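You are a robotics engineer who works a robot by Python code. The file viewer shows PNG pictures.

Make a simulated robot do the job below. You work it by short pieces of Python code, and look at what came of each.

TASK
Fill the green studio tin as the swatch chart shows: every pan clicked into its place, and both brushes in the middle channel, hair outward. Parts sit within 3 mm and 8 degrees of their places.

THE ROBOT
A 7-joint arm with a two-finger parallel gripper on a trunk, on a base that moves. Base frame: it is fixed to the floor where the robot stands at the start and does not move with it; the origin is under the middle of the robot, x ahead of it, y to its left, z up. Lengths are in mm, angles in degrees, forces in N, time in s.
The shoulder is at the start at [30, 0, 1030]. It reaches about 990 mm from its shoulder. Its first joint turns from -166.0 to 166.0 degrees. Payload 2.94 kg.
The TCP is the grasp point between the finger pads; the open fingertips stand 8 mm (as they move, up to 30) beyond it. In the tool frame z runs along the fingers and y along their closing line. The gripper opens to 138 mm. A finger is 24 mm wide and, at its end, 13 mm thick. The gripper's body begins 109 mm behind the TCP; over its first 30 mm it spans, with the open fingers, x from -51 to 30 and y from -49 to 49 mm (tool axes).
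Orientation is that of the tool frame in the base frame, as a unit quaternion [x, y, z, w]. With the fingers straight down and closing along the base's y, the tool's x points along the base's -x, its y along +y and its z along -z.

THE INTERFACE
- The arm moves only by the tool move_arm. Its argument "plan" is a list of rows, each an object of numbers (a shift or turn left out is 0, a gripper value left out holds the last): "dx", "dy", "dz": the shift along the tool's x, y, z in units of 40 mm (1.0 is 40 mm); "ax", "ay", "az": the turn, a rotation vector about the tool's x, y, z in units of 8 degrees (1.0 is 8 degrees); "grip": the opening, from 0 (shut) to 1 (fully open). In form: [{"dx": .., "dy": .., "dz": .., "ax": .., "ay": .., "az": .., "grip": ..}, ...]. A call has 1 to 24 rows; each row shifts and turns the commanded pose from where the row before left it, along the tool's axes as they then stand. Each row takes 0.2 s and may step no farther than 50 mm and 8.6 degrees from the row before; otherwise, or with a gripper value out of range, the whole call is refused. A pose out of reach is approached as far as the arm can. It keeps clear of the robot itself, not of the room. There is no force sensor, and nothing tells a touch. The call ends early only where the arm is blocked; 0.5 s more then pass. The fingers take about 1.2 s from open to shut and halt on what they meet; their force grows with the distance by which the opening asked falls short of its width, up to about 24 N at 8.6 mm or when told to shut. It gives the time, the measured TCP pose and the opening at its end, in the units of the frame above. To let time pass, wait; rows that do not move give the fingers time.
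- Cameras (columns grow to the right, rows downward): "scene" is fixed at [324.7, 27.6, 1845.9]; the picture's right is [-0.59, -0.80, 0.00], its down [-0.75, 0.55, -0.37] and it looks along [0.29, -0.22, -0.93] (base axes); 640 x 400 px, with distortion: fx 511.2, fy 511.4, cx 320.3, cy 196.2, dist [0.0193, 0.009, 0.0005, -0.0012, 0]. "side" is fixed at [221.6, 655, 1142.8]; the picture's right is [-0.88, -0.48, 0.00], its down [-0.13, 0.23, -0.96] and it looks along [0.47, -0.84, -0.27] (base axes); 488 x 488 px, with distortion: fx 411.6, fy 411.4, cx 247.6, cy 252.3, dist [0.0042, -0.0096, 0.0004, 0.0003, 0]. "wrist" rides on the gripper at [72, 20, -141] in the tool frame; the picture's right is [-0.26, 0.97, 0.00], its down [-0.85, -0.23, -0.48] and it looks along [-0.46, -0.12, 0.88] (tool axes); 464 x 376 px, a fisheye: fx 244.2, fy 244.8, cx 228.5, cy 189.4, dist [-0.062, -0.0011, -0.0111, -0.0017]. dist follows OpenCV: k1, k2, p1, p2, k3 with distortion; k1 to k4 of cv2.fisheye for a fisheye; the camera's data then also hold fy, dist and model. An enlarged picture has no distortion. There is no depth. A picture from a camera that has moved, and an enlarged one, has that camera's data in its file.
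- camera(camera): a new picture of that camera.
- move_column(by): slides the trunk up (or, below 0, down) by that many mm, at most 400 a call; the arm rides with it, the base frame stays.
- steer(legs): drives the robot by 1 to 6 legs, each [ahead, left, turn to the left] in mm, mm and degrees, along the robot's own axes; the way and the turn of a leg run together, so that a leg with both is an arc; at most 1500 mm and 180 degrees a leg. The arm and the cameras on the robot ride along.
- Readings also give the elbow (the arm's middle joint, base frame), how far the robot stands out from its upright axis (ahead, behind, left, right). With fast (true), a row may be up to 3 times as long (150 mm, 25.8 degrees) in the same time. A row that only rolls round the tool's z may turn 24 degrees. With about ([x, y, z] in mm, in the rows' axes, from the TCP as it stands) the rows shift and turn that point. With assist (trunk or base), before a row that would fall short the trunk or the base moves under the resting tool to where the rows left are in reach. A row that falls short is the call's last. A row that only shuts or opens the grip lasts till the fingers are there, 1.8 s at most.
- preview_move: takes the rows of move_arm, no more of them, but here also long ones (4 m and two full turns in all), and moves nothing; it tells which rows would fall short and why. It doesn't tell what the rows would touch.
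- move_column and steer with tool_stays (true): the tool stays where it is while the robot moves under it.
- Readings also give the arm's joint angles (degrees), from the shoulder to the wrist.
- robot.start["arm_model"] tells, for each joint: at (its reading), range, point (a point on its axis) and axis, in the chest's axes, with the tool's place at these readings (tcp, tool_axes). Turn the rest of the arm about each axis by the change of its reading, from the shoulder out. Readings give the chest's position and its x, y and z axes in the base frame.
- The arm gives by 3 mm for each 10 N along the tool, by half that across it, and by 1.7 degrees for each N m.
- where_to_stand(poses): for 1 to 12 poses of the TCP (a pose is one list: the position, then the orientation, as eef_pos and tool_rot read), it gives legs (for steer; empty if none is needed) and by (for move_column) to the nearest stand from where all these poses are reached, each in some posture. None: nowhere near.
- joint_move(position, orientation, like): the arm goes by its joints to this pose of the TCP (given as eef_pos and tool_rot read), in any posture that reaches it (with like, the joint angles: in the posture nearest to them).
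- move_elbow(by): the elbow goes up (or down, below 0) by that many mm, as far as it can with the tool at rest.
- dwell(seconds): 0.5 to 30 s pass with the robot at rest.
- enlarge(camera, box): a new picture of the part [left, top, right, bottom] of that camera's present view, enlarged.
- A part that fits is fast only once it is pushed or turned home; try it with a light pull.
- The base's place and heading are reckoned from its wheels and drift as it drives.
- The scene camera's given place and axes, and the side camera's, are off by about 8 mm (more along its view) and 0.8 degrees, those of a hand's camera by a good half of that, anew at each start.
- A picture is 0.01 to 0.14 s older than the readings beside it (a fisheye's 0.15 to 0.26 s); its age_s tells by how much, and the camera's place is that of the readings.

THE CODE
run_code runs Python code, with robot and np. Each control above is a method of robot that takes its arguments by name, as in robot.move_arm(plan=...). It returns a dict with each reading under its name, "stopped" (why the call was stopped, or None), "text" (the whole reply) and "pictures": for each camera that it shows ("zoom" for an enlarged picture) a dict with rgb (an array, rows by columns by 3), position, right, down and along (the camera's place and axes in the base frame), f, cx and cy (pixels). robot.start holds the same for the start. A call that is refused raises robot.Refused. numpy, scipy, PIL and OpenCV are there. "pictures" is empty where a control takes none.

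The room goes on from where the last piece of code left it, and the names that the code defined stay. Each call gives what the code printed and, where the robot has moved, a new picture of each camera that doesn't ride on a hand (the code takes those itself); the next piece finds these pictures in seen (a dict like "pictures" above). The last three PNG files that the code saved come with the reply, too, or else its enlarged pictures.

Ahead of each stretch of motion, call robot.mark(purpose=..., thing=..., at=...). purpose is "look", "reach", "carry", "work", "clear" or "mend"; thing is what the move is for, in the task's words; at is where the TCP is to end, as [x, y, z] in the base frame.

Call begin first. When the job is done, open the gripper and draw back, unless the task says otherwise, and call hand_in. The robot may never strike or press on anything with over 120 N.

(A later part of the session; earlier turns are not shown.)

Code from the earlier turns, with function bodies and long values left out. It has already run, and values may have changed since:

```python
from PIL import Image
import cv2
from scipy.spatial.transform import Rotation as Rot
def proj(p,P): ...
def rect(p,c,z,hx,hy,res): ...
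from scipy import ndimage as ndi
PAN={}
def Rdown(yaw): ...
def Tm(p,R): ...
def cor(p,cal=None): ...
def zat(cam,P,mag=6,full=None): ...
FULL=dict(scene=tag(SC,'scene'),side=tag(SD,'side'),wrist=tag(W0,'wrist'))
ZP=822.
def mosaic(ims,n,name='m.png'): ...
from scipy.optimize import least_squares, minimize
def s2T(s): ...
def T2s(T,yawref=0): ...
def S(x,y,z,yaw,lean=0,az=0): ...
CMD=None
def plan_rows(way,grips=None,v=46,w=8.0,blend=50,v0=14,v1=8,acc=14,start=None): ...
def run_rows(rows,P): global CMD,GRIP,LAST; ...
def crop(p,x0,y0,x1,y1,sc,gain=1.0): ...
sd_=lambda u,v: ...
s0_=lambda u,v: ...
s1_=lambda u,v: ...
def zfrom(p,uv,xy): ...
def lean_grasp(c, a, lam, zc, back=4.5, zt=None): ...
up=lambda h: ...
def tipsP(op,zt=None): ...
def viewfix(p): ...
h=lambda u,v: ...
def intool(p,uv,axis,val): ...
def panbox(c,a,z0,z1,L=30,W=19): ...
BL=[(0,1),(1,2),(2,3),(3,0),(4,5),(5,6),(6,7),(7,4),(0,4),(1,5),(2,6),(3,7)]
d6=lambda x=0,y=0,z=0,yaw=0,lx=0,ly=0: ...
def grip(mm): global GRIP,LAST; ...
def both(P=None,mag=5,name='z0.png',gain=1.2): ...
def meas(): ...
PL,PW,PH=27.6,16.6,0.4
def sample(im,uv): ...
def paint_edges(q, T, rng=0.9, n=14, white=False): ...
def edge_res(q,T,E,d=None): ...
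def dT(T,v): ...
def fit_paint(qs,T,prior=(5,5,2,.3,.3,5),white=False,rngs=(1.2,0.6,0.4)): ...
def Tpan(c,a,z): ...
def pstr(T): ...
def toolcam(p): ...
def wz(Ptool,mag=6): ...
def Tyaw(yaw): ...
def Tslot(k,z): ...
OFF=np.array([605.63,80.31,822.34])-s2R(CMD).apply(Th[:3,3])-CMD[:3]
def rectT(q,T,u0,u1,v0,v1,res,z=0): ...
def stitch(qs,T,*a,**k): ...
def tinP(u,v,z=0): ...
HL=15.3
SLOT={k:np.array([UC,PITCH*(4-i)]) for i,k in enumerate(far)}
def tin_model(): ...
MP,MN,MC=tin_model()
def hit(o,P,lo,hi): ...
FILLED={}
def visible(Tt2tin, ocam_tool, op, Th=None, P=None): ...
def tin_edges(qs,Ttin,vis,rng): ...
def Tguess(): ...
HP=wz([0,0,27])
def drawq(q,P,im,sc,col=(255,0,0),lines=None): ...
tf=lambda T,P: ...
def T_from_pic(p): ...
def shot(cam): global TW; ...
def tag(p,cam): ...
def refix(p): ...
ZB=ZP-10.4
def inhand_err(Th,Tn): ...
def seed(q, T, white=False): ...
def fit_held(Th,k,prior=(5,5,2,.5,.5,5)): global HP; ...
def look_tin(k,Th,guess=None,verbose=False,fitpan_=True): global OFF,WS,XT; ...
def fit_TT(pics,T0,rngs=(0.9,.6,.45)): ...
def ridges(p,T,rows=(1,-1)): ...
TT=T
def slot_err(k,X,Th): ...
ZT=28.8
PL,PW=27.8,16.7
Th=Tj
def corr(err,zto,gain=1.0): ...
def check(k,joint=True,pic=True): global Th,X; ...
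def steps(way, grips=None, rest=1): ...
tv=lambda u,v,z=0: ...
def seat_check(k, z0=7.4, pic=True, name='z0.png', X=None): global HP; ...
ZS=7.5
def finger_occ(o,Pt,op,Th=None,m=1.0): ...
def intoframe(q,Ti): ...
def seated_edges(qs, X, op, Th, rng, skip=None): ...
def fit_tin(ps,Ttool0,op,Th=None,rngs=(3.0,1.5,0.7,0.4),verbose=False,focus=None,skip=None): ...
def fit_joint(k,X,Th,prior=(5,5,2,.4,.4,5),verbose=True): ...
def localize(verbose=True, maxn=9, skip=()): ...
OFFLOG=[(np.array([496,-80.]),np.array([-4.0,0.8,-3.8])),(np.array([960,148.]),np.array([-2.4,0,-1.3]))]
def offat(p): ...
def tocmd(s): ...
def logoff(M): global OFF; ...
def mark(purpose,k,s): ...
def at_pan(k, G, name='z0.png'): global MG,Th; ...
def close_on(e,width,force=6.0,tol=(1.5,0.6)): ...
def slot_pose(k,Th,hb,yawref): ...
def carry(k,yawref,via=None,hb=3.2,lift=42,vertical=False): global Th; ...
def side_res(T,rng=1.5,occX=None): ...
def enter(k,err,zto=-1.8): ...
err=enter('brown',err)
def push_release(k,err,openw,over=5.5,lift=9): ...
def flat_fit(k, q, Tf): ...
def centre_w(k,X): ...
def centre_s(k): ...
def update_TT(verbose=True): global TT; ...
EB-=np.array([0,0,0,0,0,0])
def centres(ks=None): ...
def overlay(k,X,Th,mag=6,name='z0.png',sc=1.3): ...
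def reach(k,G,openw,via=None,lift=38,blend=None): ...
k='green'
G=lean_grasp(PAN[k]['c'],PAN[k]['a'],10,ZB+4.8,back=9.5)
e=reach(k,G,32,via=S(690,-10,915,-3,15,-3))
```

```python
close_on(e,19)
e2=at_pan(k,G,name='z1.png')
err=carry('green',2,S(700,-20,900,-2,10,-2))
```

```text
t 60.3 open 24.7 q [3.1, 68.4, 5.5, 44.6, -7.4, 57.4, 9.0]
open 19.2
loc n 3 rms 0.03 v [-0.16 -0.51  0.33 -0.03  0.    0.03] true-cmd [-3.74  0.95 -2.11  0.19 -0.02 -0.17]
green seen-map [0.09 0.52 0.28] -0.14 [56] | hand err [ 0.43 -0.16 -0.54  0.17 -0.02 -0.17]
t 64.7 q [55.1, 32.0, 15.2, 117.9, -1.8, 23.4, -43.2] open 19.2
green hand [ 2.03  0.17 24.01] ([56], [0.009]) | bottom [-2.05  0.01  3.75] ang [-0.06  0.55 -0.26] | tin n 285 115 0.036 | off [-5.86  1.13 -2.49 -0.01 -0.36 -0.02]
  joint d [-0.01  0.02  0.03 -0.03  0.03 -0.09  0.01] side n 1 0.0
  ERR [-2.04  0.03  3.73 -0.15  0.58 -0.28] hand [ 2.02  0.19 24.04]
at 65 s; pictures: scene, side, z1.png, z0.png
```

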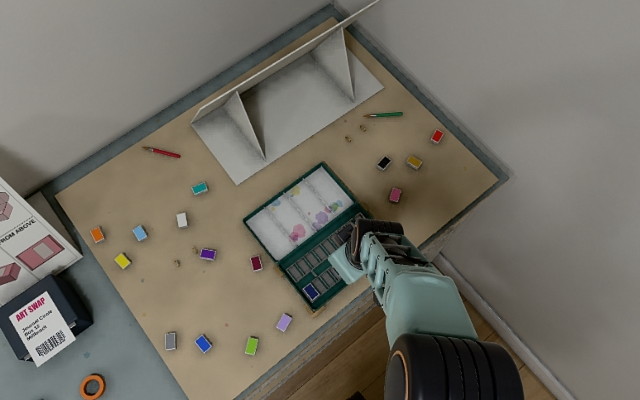

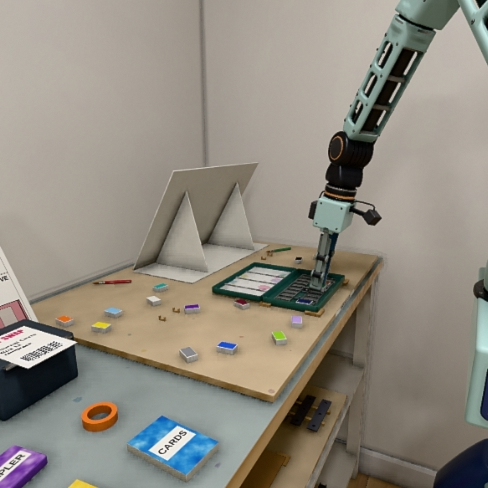

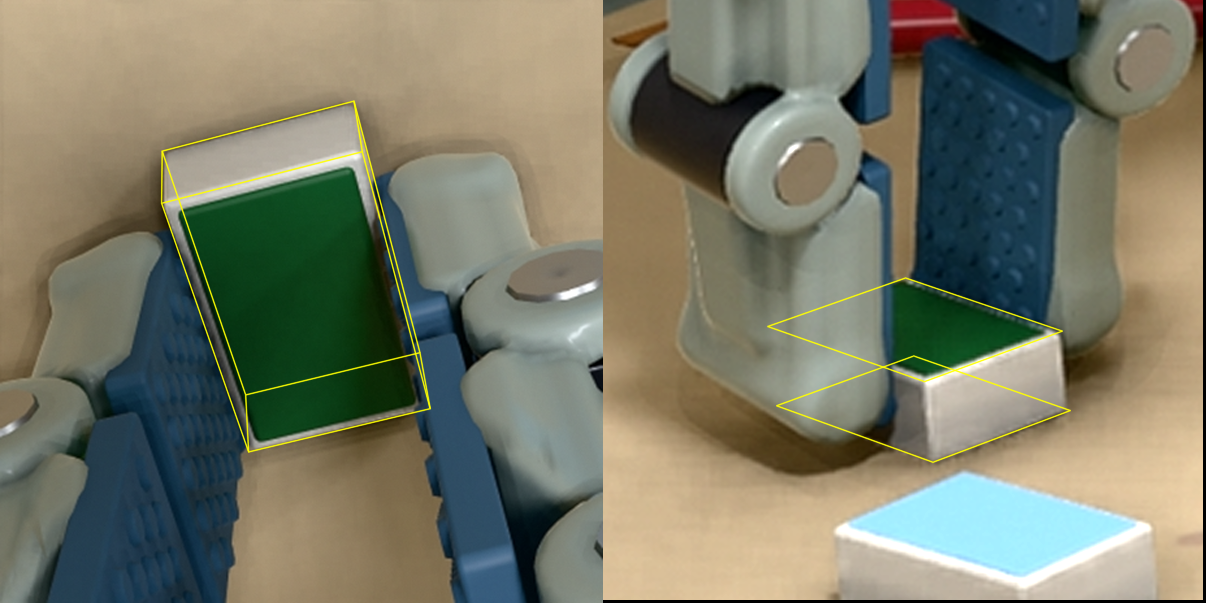

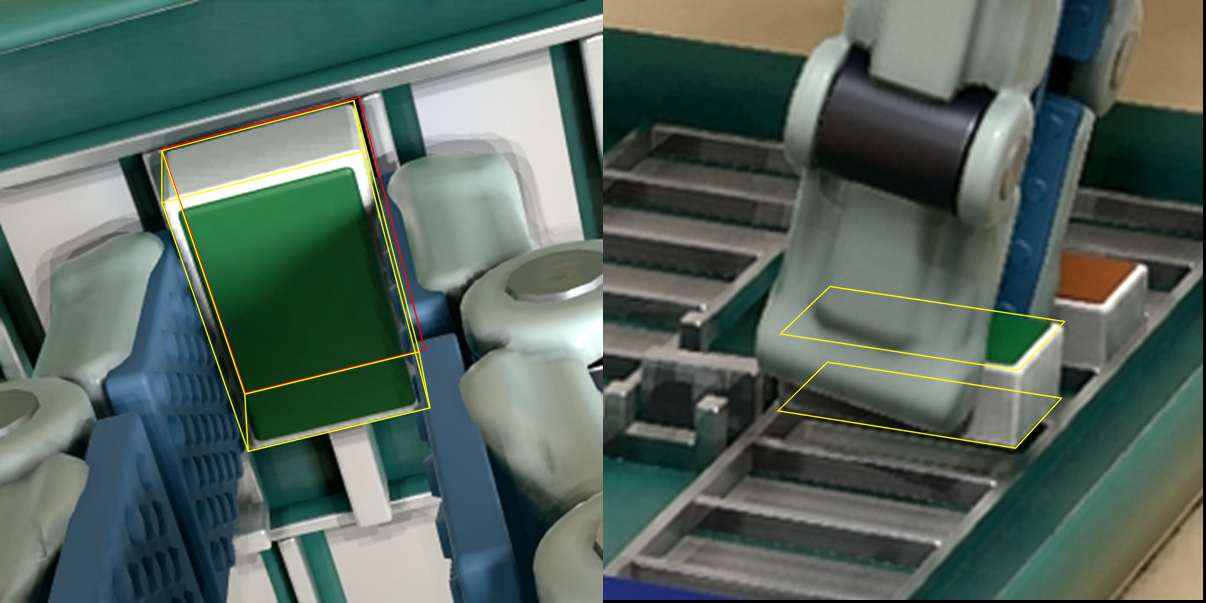

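```python
err=enter('green',err)
```

```text
t 65.7 open 19.2 q [54.5, 32.7, 15.0, 117.5, -1.9, 22.9, -42.7]
green hand [ 2.04  0.17 23.99] ([56], [0.008]) | bottom [ 2.   -0.14  0.46] ang [-0.09  0.31 -0.4 ] | tin n 305 121 0.053 | off [-3.97  1.15 -0.29 -0.03 -0.13 -0.14]
  joint d [-0.1   0.    0.25 -0.04 -0.01 -0.12  0.02] side n 1 0.0
  ERR [ 2.15 -0.15  0.23 -0.21  0.31 -0.43] hand [ 1.94  0.17 24.24]
at 66 s; pictures: scene, side, z0.png
```

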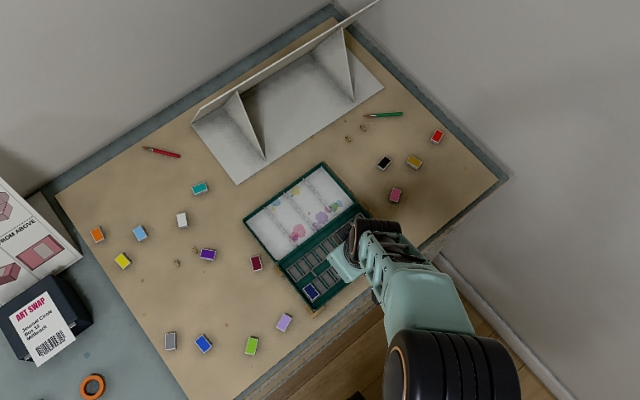

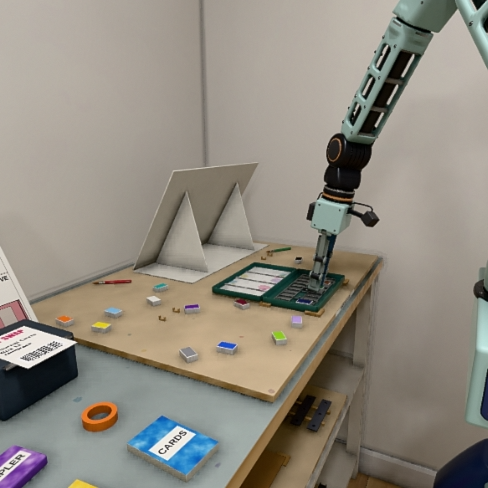

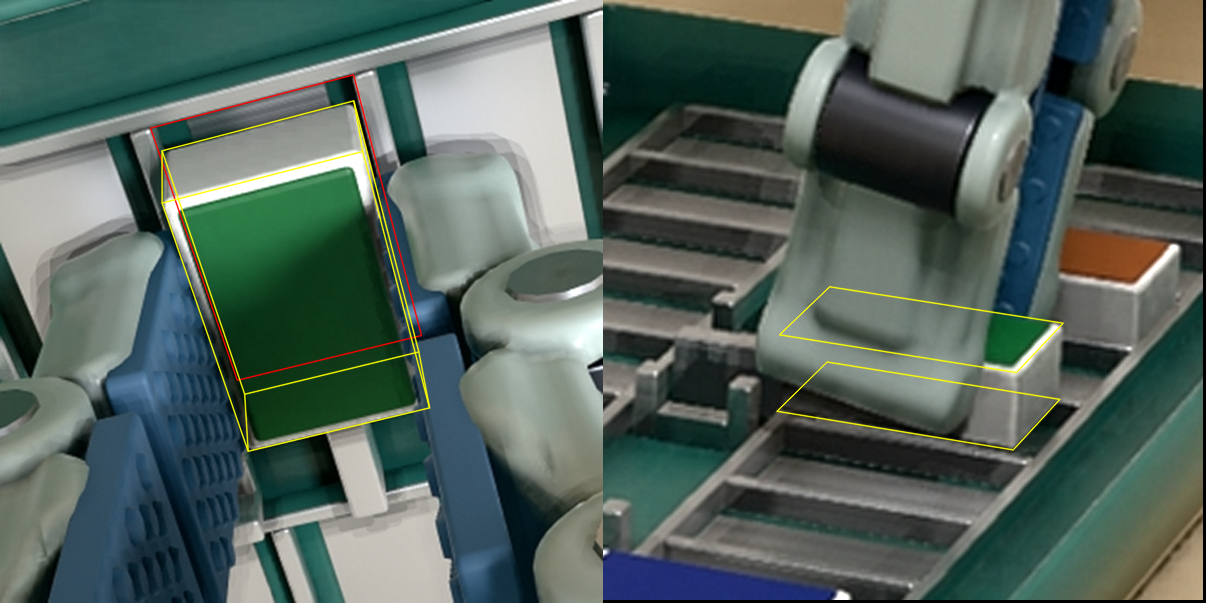

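```python
def slide(k,err,dz=0.0,over=0.3):
    d=np.array([-(x+np.sign(x)*over) if abs(x)>0.28 else -x*0.5 for x in err[:2]])
    n=int(np.clip(np.ceil(np.abs(d).max()/0.6),2,4));yw=-err[3] if abs(err[3])>0.7 else 0
    steps([CMD+tv(*(d*t),dz)+d6(yaw=yw*t) for t in np.linspace(0,1,n+1)[1:]],rest=2)
    return check(k)
err=slide('green',err,dz=0.7,over=0.0)
```

```text
t 67.0 open 19.2 q [54.8, 32.9, 15.0, 117.8, -2.0, 22.8, -43.0]
green hand [ 1.35  0.12 24.5 ] ([56], [0.017]) | bottom [-0.33  0.18 -1.99] ang [-0.35  3.1  -0.66] | tin n 284 112 0.061 | off [-4.38  1.4  -3.06 -0.01 -0.25  0.04]
  joint d [ 0.05  0.04 -0.12 -0.02  0.06 -0.06  0.01] side n 0 None
  ERR [-0.41  0.21 -1.88 -0.4   3.16 -0.68] hand [ 1.4   0.15 24.38]
at 67 s; pictures: scene, side, z0.png
```

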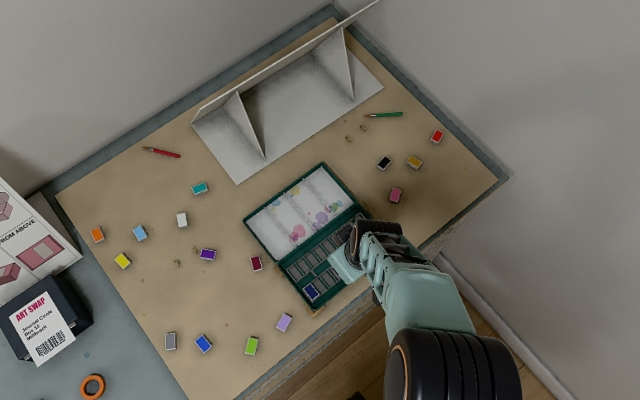

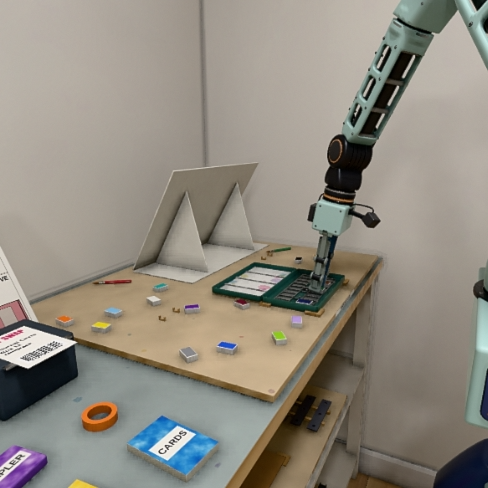

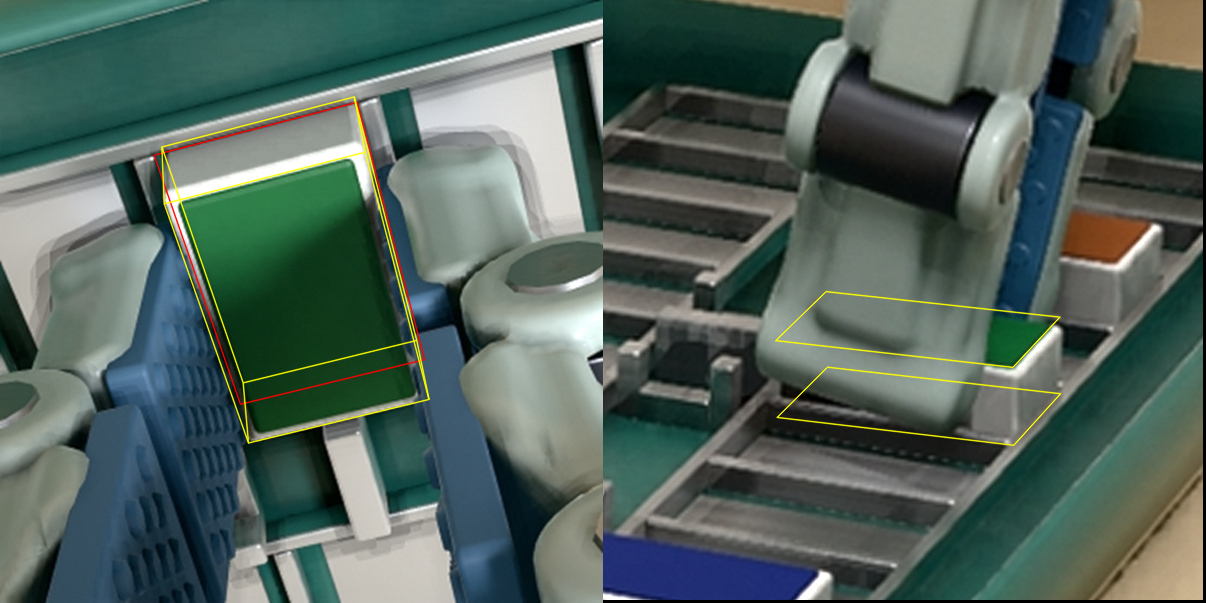

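```python
OFFT=np.array([-4.6,1.0,-3.8])
def tip_pose(k,hz,yaw,off=None):
    # command that puts the shut tips hz above the seated paint of slot k
    off=OFFT if off is None else off
    return S(*(tinP(*SLOT[k],ZS+hz+29.8)-off),yaw)
def release_press(k,err,openw,yaw=None,seat=-2.9,more=(),over=10.5):
    yaw=CMD[3] if yaw is None else yaw
    dz=min(0,seat-err[2])
    if dz<-0.6:steps([CMD+up(dz)],rest=0)
    grip(openw)
    mark('work',k,tip_pose(k,0,yaw,np.zeros(3)))
    a=CMD.copy();H=tip_pose(k,3.0,yaw);mid=(a+H)/2;mid[2]=max(H[2],a[2]+5)-0.5;H[2]=max(H[2],mid[2])
    if np.hypot(*a[4:])<2:way=[a+up((H[2]-a[2])*.6),H];gr=[None,None]
    else:way=[a+up(5),mid+up(1.5),H];gr=[None,None,None]
    n=len(way)
    way+=[H,H,tip_pose(k,-2,yaw),tip_pose(k,-7,yaw),tip_pose(k,-over,yaw),tip_pose(k,-over,yaw)];gr+=[0]*6
    last=k
    for k2 in more:
        way+=[tip_pose(last,-3,yaw),tip_pose(last,5,yaw),(tip_pose(last,8,yaw)+tip_pose(k2,8,yaw))/2,tip_pose(k2,5,yaw),tip_pose(k2,-2,yaw),tip_pose(k2,-7,yaw),tip_pose(k2,-over,yaw),tip_pose(k2,-over,yaw)];gr+=[0]*8;last=k2
    steps(way,gr,rest=1)
    FILLED[k]=ZS
    X,_,_=look_tin(last,None);print('pressed',last,'tip',(X@[0,0,29.8,1])[:3]-np.r_[SLOT[last],ZS],'give',(OFF-OFFT).round(1))
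    overlay(last,X,None)
release_press('green',err,27,yaw=2,more=('brown',))
```

```text
t 67.4 open 19.2 q [54.7, 32.9, 15.0, 117.6, -2.0, 22.8, -42.9]
t 72.3 open 0.2 q [48.6, 38.7, 9.1, 103.4, -9.4, 38.6, -36.2]
pressed brown tip [-1.19  0.51 -2.72] give [-1.   0.5  7.8]
at 72 s; pictures: scene, side, z0.png
```

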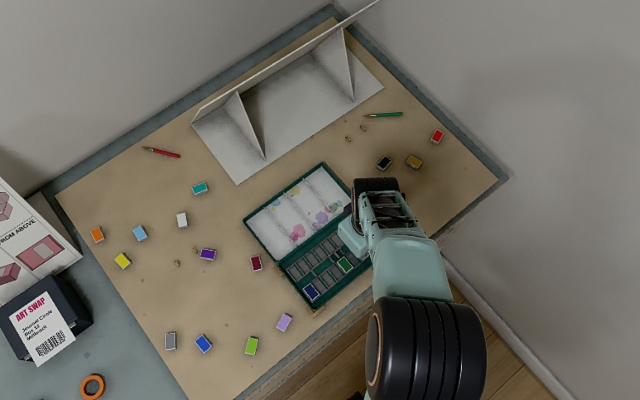

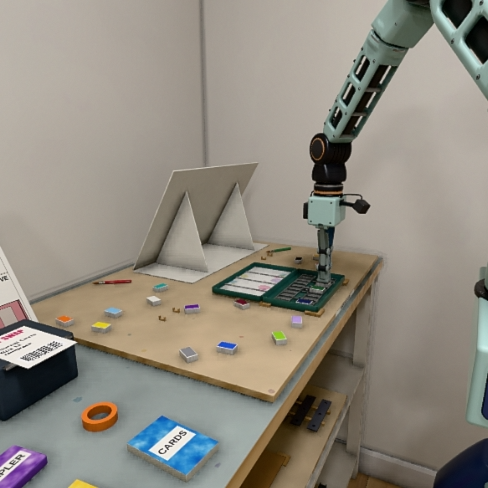

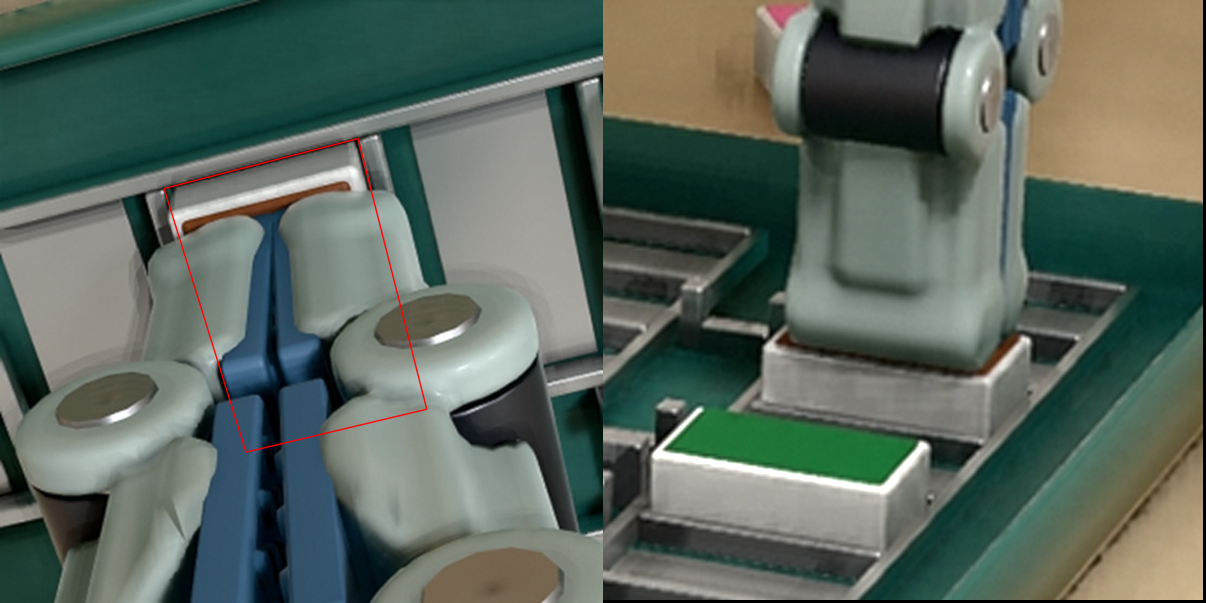

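```python
OFFLOG[:]=[(np.array([500,-150.]),OFFT.copy()),(np.array([900,80.]),np.array([-4.8,0.7,-2.7]))]
def logoff(M):
    global OFF
    st=T2s(M,CMD[3]);OFF=st[:3]-CMD[:3];ALLOFF.append((st[:3].round(),OFF.round(1)))
ALLOFF=[]
k='orange';G=lean_grasp(PAN[k]['c'],PAN[k]['a'],10,ZB+4.8,back=9.5)
e=reach(k,G,32,via=S(680,10,915,-1,5,-1),lift=48)
update_TT();centres()
```

```text
t 76.4 q [-5.6, 69.5, 6.0, 42.6, -9.1, 58.5, 16.6] open 31.3
loc n 3 rms 0.02 v [-0.85  1.56 -0.62 -0.02 -0.01  0.  ] true-cmd [-5.01  0.95 -3.78  0.13 -0.03  0.04]
orange seen-map [-0.46  0.3   1.28] -0.2 [56] | hand err [ 0.26 -0.05 -1.06  0.33 -0.03  0.04]
tin moved [0.03 0.02] 0.01 n 848 332
   navy [-0.13  0.13 -0.08] 56 0.023
   brown [-0.14 -0.03 -0.07] 56 0.027
   green [-0.05 -0.01  0.38] 56 0.028
at 76 s; pictures: scene, side, z0.png
```

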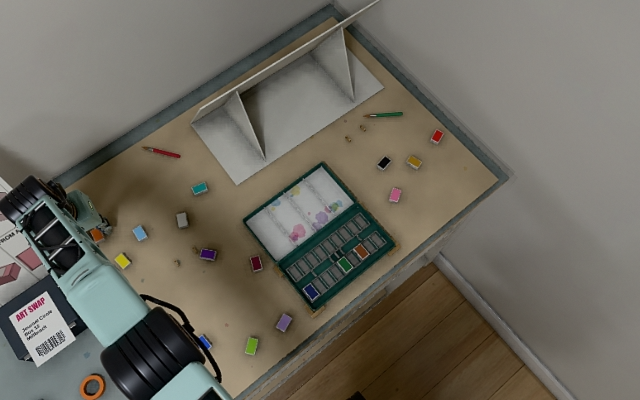

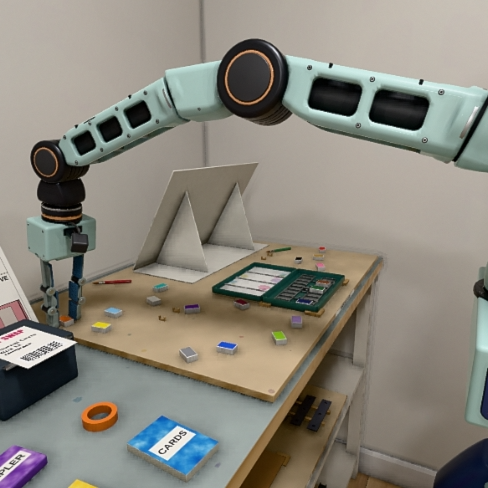

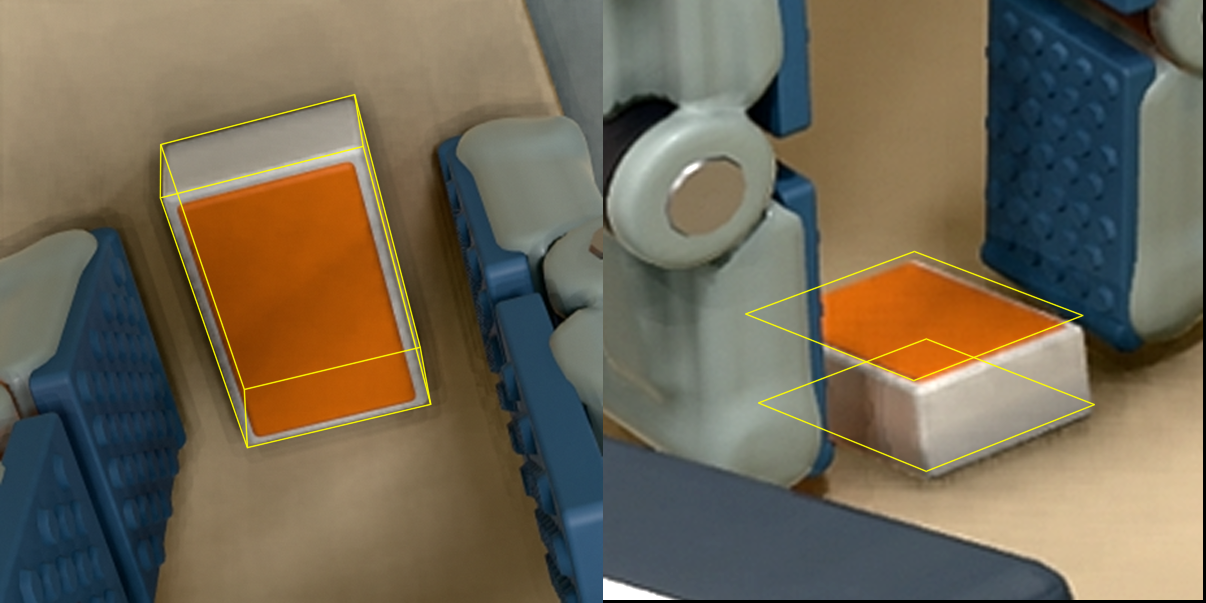

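```python
for _ in range(2):centres(['green'])
q=cor(zat('scene',tinP(-26,-22,ZS)));im,_=rectT(q,TT,-48,-4,-60,16,0.08,ZS);Image.fromarray(im).save('z1.png')
close_on(e,19)
FULL['wrist']=shot('wrist');Th,_=fit_held(Th,k,prior=(5,5,1,.2,.2,5))
err=carry('orange',2,S(700,20,895,-1,10,-1))
```

```text
green [-0.05 -0.02  0.38] 56 0.027
   green [-0.06 -0.01  0.37] 56 0.026
t 77.1 open 23.7 q [-5.7, 69.4, 5.9, 42.6, -9.1, 58.6, 17.1]
open 19.4
t 81.1 q [51.8, 35.1, 18.5, 114.6, -5.5, 21.2, -34.8] open 19.4
orange hand [ 1.56  0.92 20.54] ([37], [0.067]) | bottom [1.76 0.18 4.88] ang [-0.11  0.19 -0.72] | tin n 516 205 0.057 | off [-5.73  1.27 -1.79 -0.17 -0.29 -0.07]
  joint d [ 0.15  0.05 -0.27 -0.02  0.    0.14  0.  ] side n 0 None
  ERR [ 1.55  0.22  5.11  0.03  0.19 -0.73] hand [ 1.71  0.97 20.27]
at 81 s; pictures: scene, side, z1.png, z0.png
```

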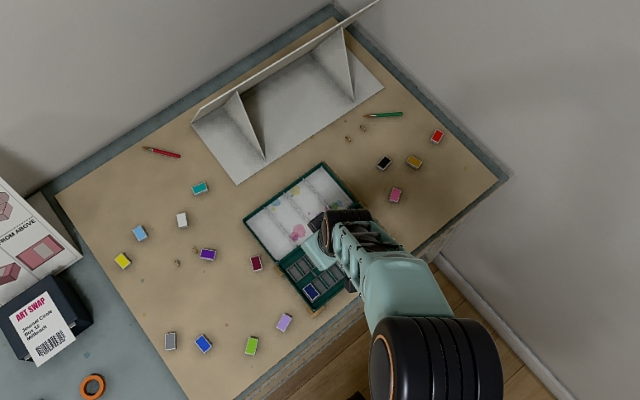

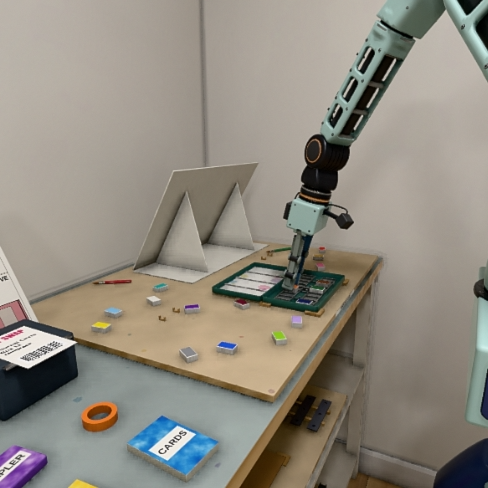

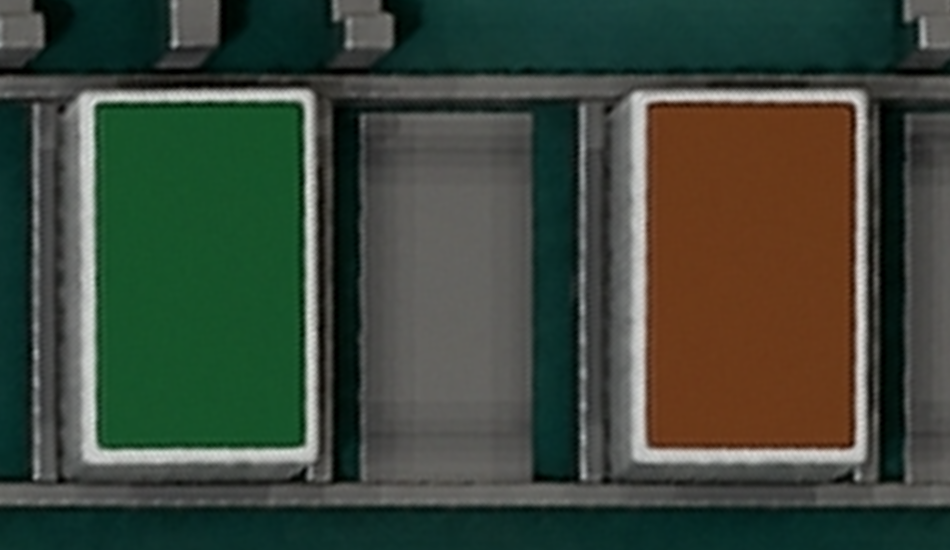

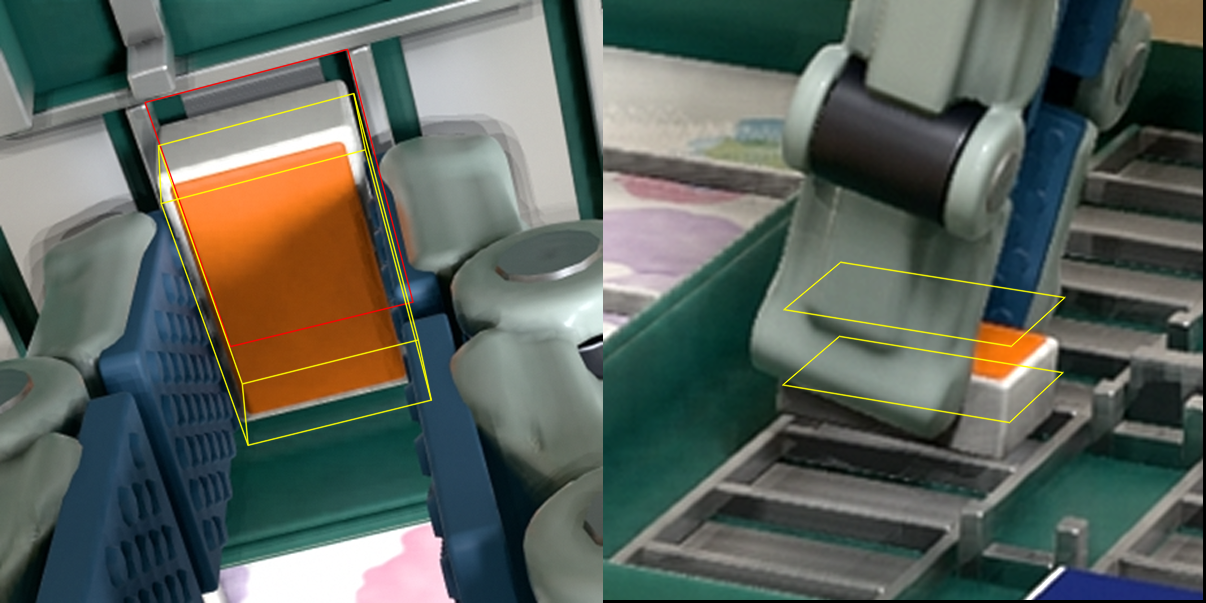

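```python
def chanw(c0):
    c0=np.asarray(c0,float);w=np.clip(max(c0.max()*1.05,150)-c0,0,None)**2+1e-6;return w/w.sum()
def centre_col(q,T):
    P=np.array([[x,y,0] for x in(-6,-3,0,3,6) for y in(-3,0,3)]);return np.median(sample(q['rgb'].astype(np.float32),proj(q,tf(T,P))[None])[0],0)
def seed(q,T,white=False,R=4.0):
    q2=intoframe(q,np.linalg.inv(T));res=0.125;hh=22
    im=rect(q2,(0,0),0,hh,hh,res).astype(np.float32);n=im.shape[0]
    g=np.log(cv2.GaussianBlur(im@chanw(centre_col(q,T)).astype(np.float32),(0,0),1.5)+25)
    best=None;L,Wd=PL/2/res,PW/2/res;m=int(R/res)
    for a in np.arange(-4,4.1,1.0):
        M=cv2.getRotationMatrix2D(((n-1)/2,(n-1)/2),-a,1);r=cv2.warpAffine(g,M,(n,n),borderMode=cv2.BORDER_REPLICATE)
        gy,gx=np.gradient(r);gy=np.clip(gy,-.12,.12);gx=np.clip(gx,-.12,.12)
        ey=ndi.uniform_filter1d(gy,int(2*Wd-24),axis=1);ex=ndi.uniform_filter1d(gx,int(2*L-24),axis=0)
        c=n//2;sl=lambda o:slice(c-m+int(round(o)),c+m+1+int(round(o)))
        sc=ey[sl(L),sl(0)]-ey[sl(-L),sl(0)]+ex[sl(0),sl(Wd)]-ex[sl(0),sl(-Wd)]
        i,j=np.unravel_index(sc.argmax(),sc.shape)
        if best is None or sc[i,j]>best[0]:best=(sc[i,j],a,-(i-m+.5)*res,-(j-m+.5)*res)
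    sc,a,x,y=best;Rz=Rot.from_euler('z',a,degrees=True)
    return T@Tm(Rz.apply([x,y,0]),Rz),(round(float(sc),2),a,x,y)
_pe=paint_edges
def paint_edges(q,T,rng=0.9,n=14,white=False):
    if white:return _pe(q,T,rng,n,True)
    if 'blur' not in q:q['blur']=cv2.GaussianBlur(q['rgb'].astype(np.float32),(0,0),0.8)
    im=q['blur'];H,W=im.shape[:2];w=chanw(centre_col(q,T))
    ol=(np.linalg.inv(T)@np.r_[q['position'],1])[:3];out=[];s=np.arange(-rng-.3,rng+.3,0.04)
    for nx,ny in((1,0),(-1,0),(0,1),(0,-1)):
        nn=np.array([nx,ny,0.]);tt=np.array([-ny,nx,0.]);hn=(PL if nx else PW)/2;ht=(PW if nx else PL)/2-2
        z=-PH if (ol-nn*hn)@nn>0 else 0
        P0=nn*hn+np.linspace(-ht,ht,n)[:,None]*tt+[0,0,z]
        uv=proj(q,tf(T,(P0[:,None]+s[None,:,None]*nn).reshape(-1,3))).reshape(n,len(s),2)
        pr=sample(im,uv)@w;gm=ndi.gaussian_filter1d(pr,2.0,axis=1,order=1);gm[:,:6]=0;gm[:,-6:]=0
        for j in range(n):
            if uv[j].min()<2 or uv[j,:,0].max()>W-3 or uv[j,:,1].max()>H-3:continue
            i=int(np.argmax(gm[j]))
            if gm[j,i]<0.5 or i<=6 or i>=len(s)-7:continue
            lo=max(i-8,0);ww=np.clip(gm[j,lo:i+9]-0.5*gm[j,i],0,None);si=(ww*s[lo:i+9]).sum()/ww.sum()
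            out.append((P0[j],nn,tt,proj(q,tf(T,[P0[j]+si*nn]))[0]))
    return out
def fit_held(Th,k,prior=(5,5,1.5,.4,.4,5)):
    global HP
    HP=wz(Th[:3,3]);q=toolcam(HP);T,sz=seed(q,Th,k=='white')
    T,i=fit_paint([q],T,prior=prior,rngs=(.5,.4,.35),white=(k=='white'));i['sz']=sz
    return T,i
Th[:3,3]=[1.5,0.2,24]
err=check('orange');print(fit_held(Th,'orange')[1]['sz'])
centres()
```

```text
orange hand [ 1.73  0.18 25.13] ([52], [0.015]) | bottom [ 2.54 -0.56  0.37] ang [-0.28  0.69 -0.74] | tin n 516 204 0.057 | off [-5.73  1.27 -1.79 -0.17 -0.29 -0.07]
  joint d [ 0.03  0.03 -0.07 -0.01  0.05 -0.01  0.01] side n 0 None
  ERR [ 2.49 -0.53  0.44 -0.29  0.74 -0.75] hand [ 1.76  0.21 25.06]
(0.34, np.float64(0.0), np.float64(-0.3125), np.float64(0.0625))
   navy [-0.13  0.13 -0.07] 56 0.022
   brown [ 0.28 -0.7   1.34] 5 0.066
   green [-0.25 -0.07  0.54] 10 0.035
at 81 s; pictures: z0.png
```

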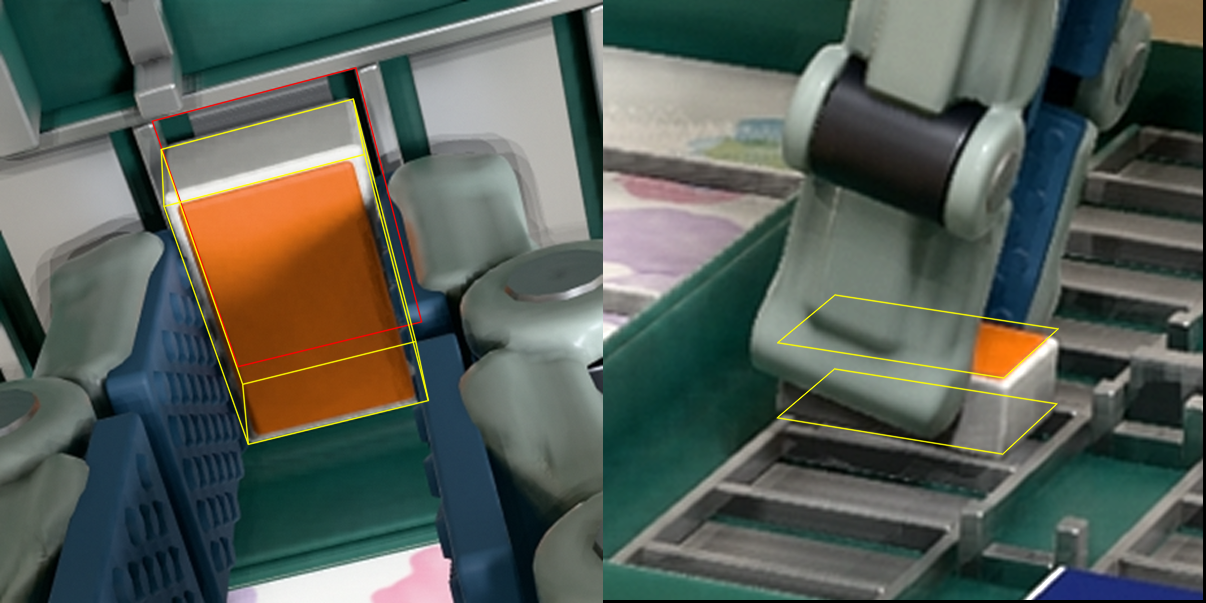

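```python
err=slide('orange',np.r_[2.55,-0.5,0,0],dz=-1.0,over=0.1)
```

```text
t 82.4 open 19.4 q [52.1, 35.0, 18.7, 115.1, -5.4, 20.5, -35.0]
orange hand [ 1.69  0.15 25.19] ([51], [0.018]) | bottom [ 2.86 -0.35 -0.52] ang [-0.32  0.17 -0.95] | tin n 515 203 0.062 | off [-3.12  1.14 -1.67 -0.21  0.21 -0.28]
  joint d [ 0.01  0.01 -0.04 -0.    0.02  0.01  0.  ] side n 0 None
  ERR [ 2.84 -0.33 -0.49 -0.31  0.19 -0.95] hand [ 1.7   0.17 25.15]
at 82 s; pictures: scene, side, z0.png
```

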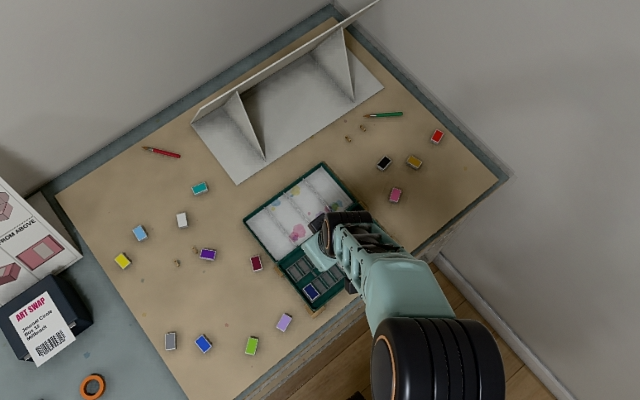

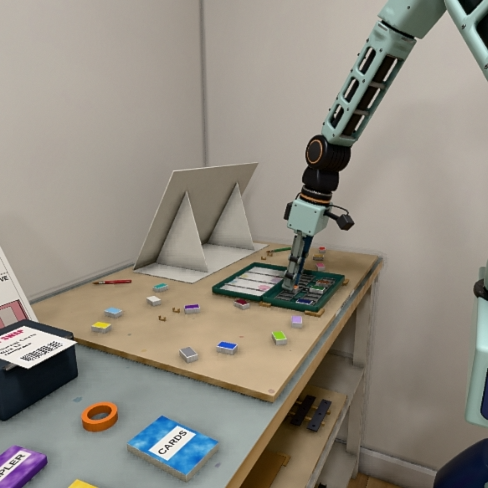

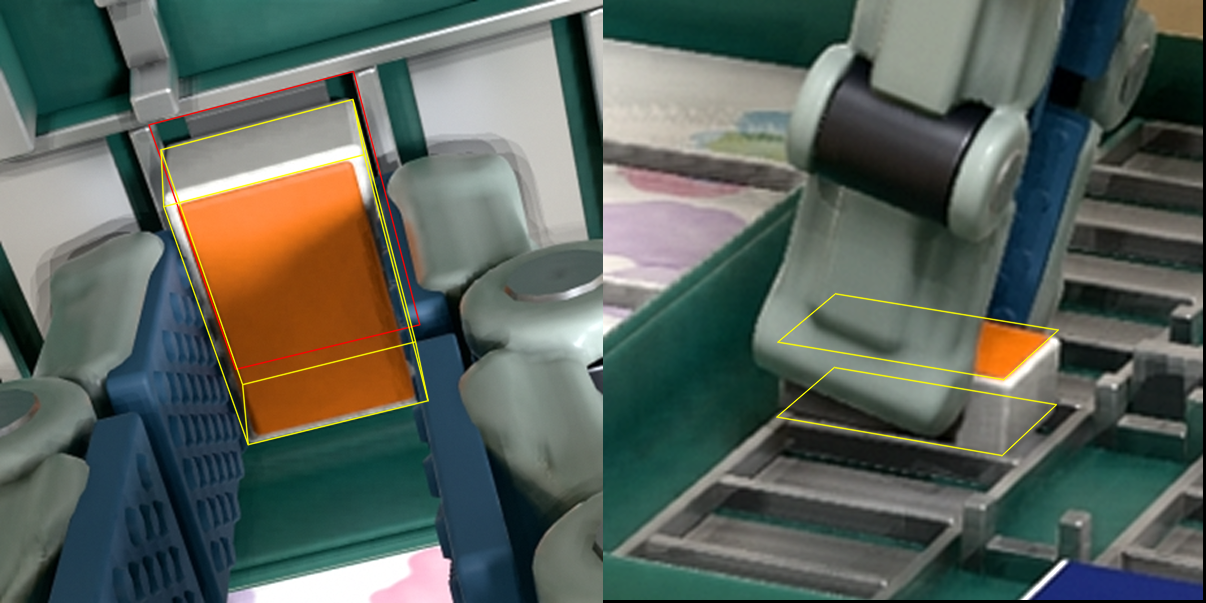

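```python
steps([CMD+tv(0,0,1.8),CMD+tv(-0.5,0,3.2)],rest=2)
err=check('orange')
```

```text
t 83.3 open 19.4 q [52.1, 34.7, 18.7, 115.0, -5.4, 21.3, -34.9]
orange hand [ 1.71  0.16 25.15] ([51], [0.015]) | bottom [0.81 0.56 1.37] ang [-0.27  0.59 -0.82] | tin n 509 202 0.064 | off [-4.4   1.9  -2.98 -0.19 -0.23 -0.16]
  joint d [ 0.01  0.01 -0.02 -0.    0.01 -0.    0.  ] side n 0 None
  ERR [ 0.8   0.56  1.39 -0.28  0.6  -0.82] hand [ 1.71  0.17 25.13]
at 83 s; pictures: scene, side, z0.png
```

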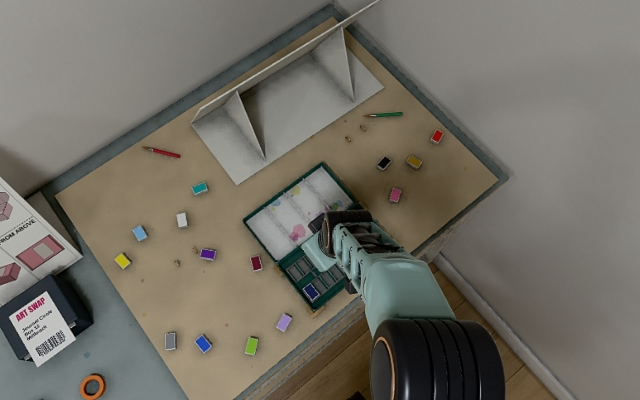

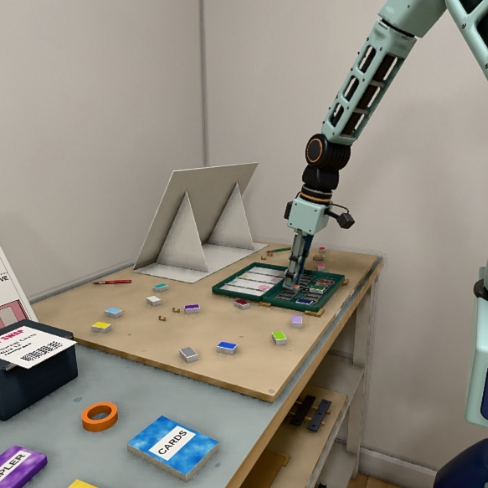

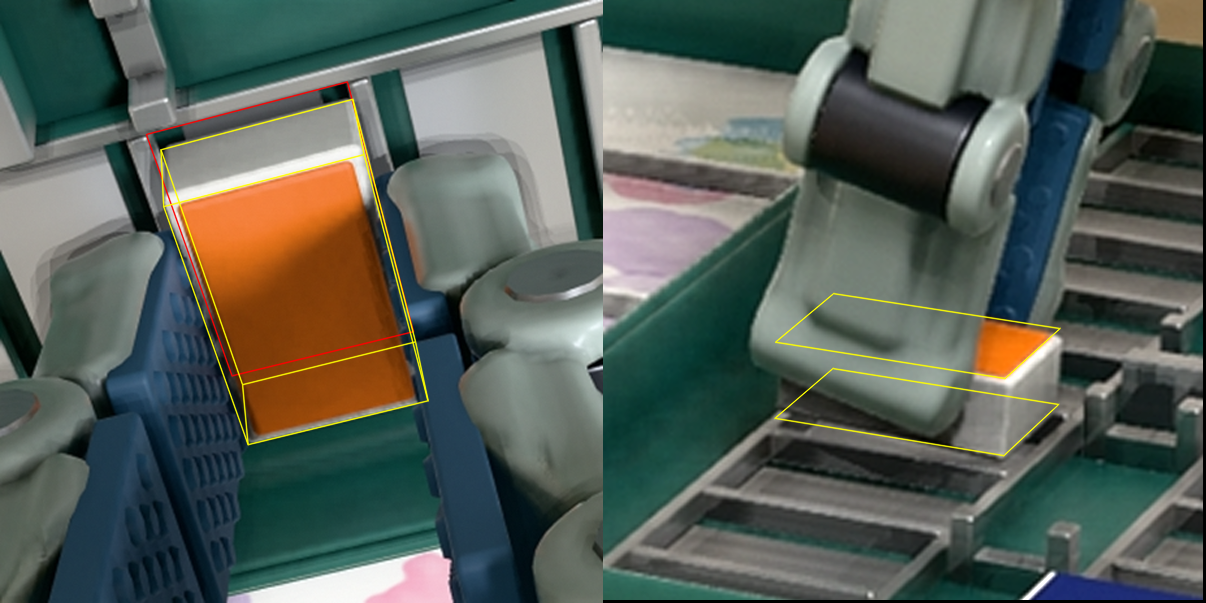

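```python
err=enter('orange',np.r_[1.0,0.25,1.39,0],zto=-1.2)
```

```text
t 84.5 open 19.4 q [52.2, 34.9, 18.6, 115.2, -5.4, 20.9, -35.0]
orange hand [ 1.7   0.17 25.15] ([51], [0.014]) | bottom [-0.26 -0.   -0.96] ang [-0.29  0.63 -0.81] | tin n 497 195 0.06 | off [-4.45  1.59 -2.72 -0.21 -0.25 -0.17]
  joint d [ 0.01  0.01 -0.02 -0.    0.01 -0.    0.  ] side n 0 None
  ERR [-0.27  0.   -0.94 -0.3   0.64 -0.81] hand [ 1.71  0.17 25.13]
at 85 s; pictures: scene, side, z0.png
```

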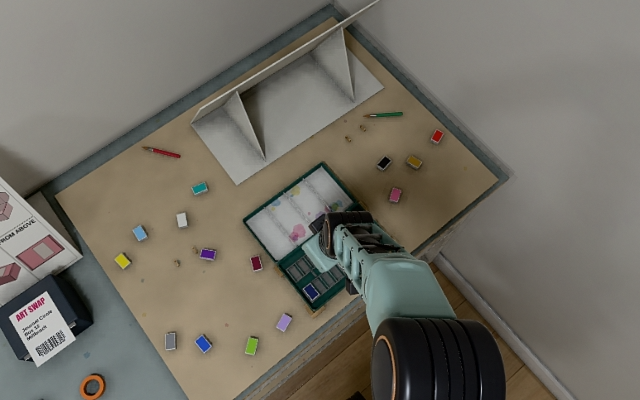

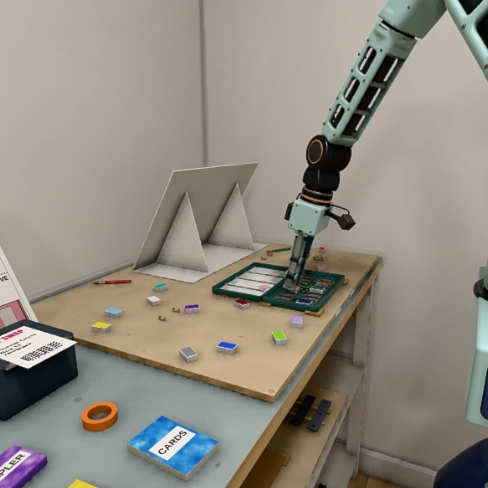

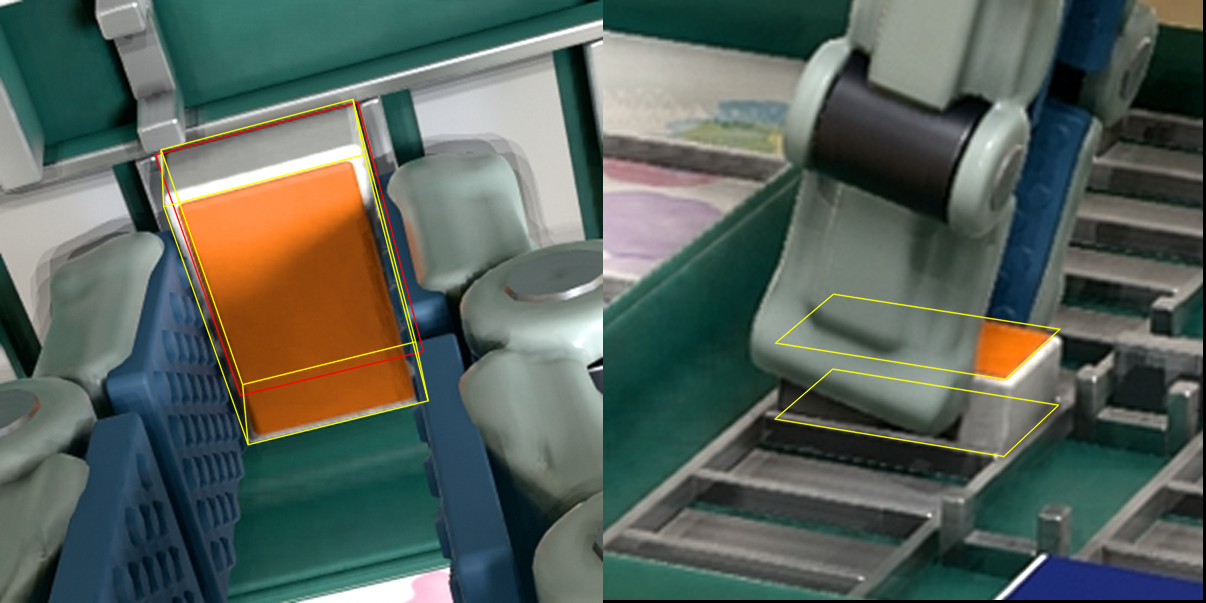

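```python
release_press('orange',err,27,yaw=2,seat=-2.2)
def long_grasp(k,thz=24.5,yawref=-88):
    a=PAN[k]['a'];yaw=a-90
    while yaw-yawref>90:yaw-=180
    while yaw-yawref<-90:yaw+=180
    R=Rdown(yaw);return S(*(np.r_[PAN[k]['c'],ZP]-R.apply([0,0.2,thz])),yaw)
def reach(k,G,openw,via=None,lift=48):
    Gc=tocmd(G);mark('reach',k,G)
    a=CMD+up(lift);b=Gc+up(42)
    mid=via if via is not None else (a+b)/2+up(min(20,np.linalg.norm((a-b)[:2])/12))
    rows,P=plan_rows([a,mid,b,Gc],[None,openw/138,None,None],blend=[30,150,32],v1=3,acc=9)
    rows.append(dict(grip=openw/138));P=np.vstack([P,P[-1]])
    pv=robot.preview_move(plan=rows[:24])['text']
    if 'every row' not in pv:print(pv);raise RuntimeError('reach')
    r=run_rows(rows,P);print('t',r['clock'],'q',r['joint angles'],'open',r['opening'])
    return at_pan(k,G)
def at_pan(k,G,name='z0.png',pic=True):
    global Th,MG
    M=localize(skip=(k,));T0=np.linalg.inv(M)@Tpan(PAN[k]['c'],PAN[k]['a'],ZP)
    T,i=fit_held(T0,k,prior=(5,5,.01,.05,.05,5));MG=M;Th=T
    dm=(M@T)[:3,3]-np.r_[PAN[k]['c'],ZP];da=(pstr(M@T)[3]-PAN[k]['a']+90)%180-90
    e=T2s(M,CMD[3])-G;e[:2]-=dm[:2];e[3]-=da;logoff(M)
    print(k,'seen-map',dm,round(da,2),i['n'],i['med'],'| hand err',e,'in hand',T[:3,3])
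    if pic:overlay(None,np.linalg.inv(TT)@M,T,name=name)
    return e
k='yellow';G=long_grasp(k)
e=reach(k,G,41)
update_TT();centres()
```

```text
t 85.1 open 19.4 q [52.1, 35.1, 18.5, 115.2, -5.5, 20.8, -35.0]
t 88.4 open 0.4 q [39.7, 38.8, 10.3, 103.6, -10.5, 38.5, -25.4]
pressed orange tip [-0.22 -0.01 -3.12] give [-0.   0.1  7.4]
t 92.2 q [-9.5, 61.1, -5.8, 59.0, 5.8, 59.9, 84.4] open 40.1
loc n 1 rms 0.0 v [ 0.1   0.02 -0.11 -0.01  0.   -0.  ] true-cmd [-4.71  1.44 -3.27  0.13  0.27 -0.13]
yellow seen-map [0.69 0.21 0.  ] -0.27 [56] [0.047] | hand err [-0.6   0.52 -0.52  0.4   0.27 -0.13] in hand [-0.54  0.61 23.98]
tin moved [-0.01 -0.01] -0.01 n 782 300
   navy [-0.12  0.13 -0.08] 56 0.026
   brown [-0.14 -0.02 -0.07] 56 0.029
   green [-0.05 -0.01  0.4 ] 56 0.03
   orange [0.15 0.05 0.21] 56 0.032
at 92 s; pictures: scene, side, z0.png
```

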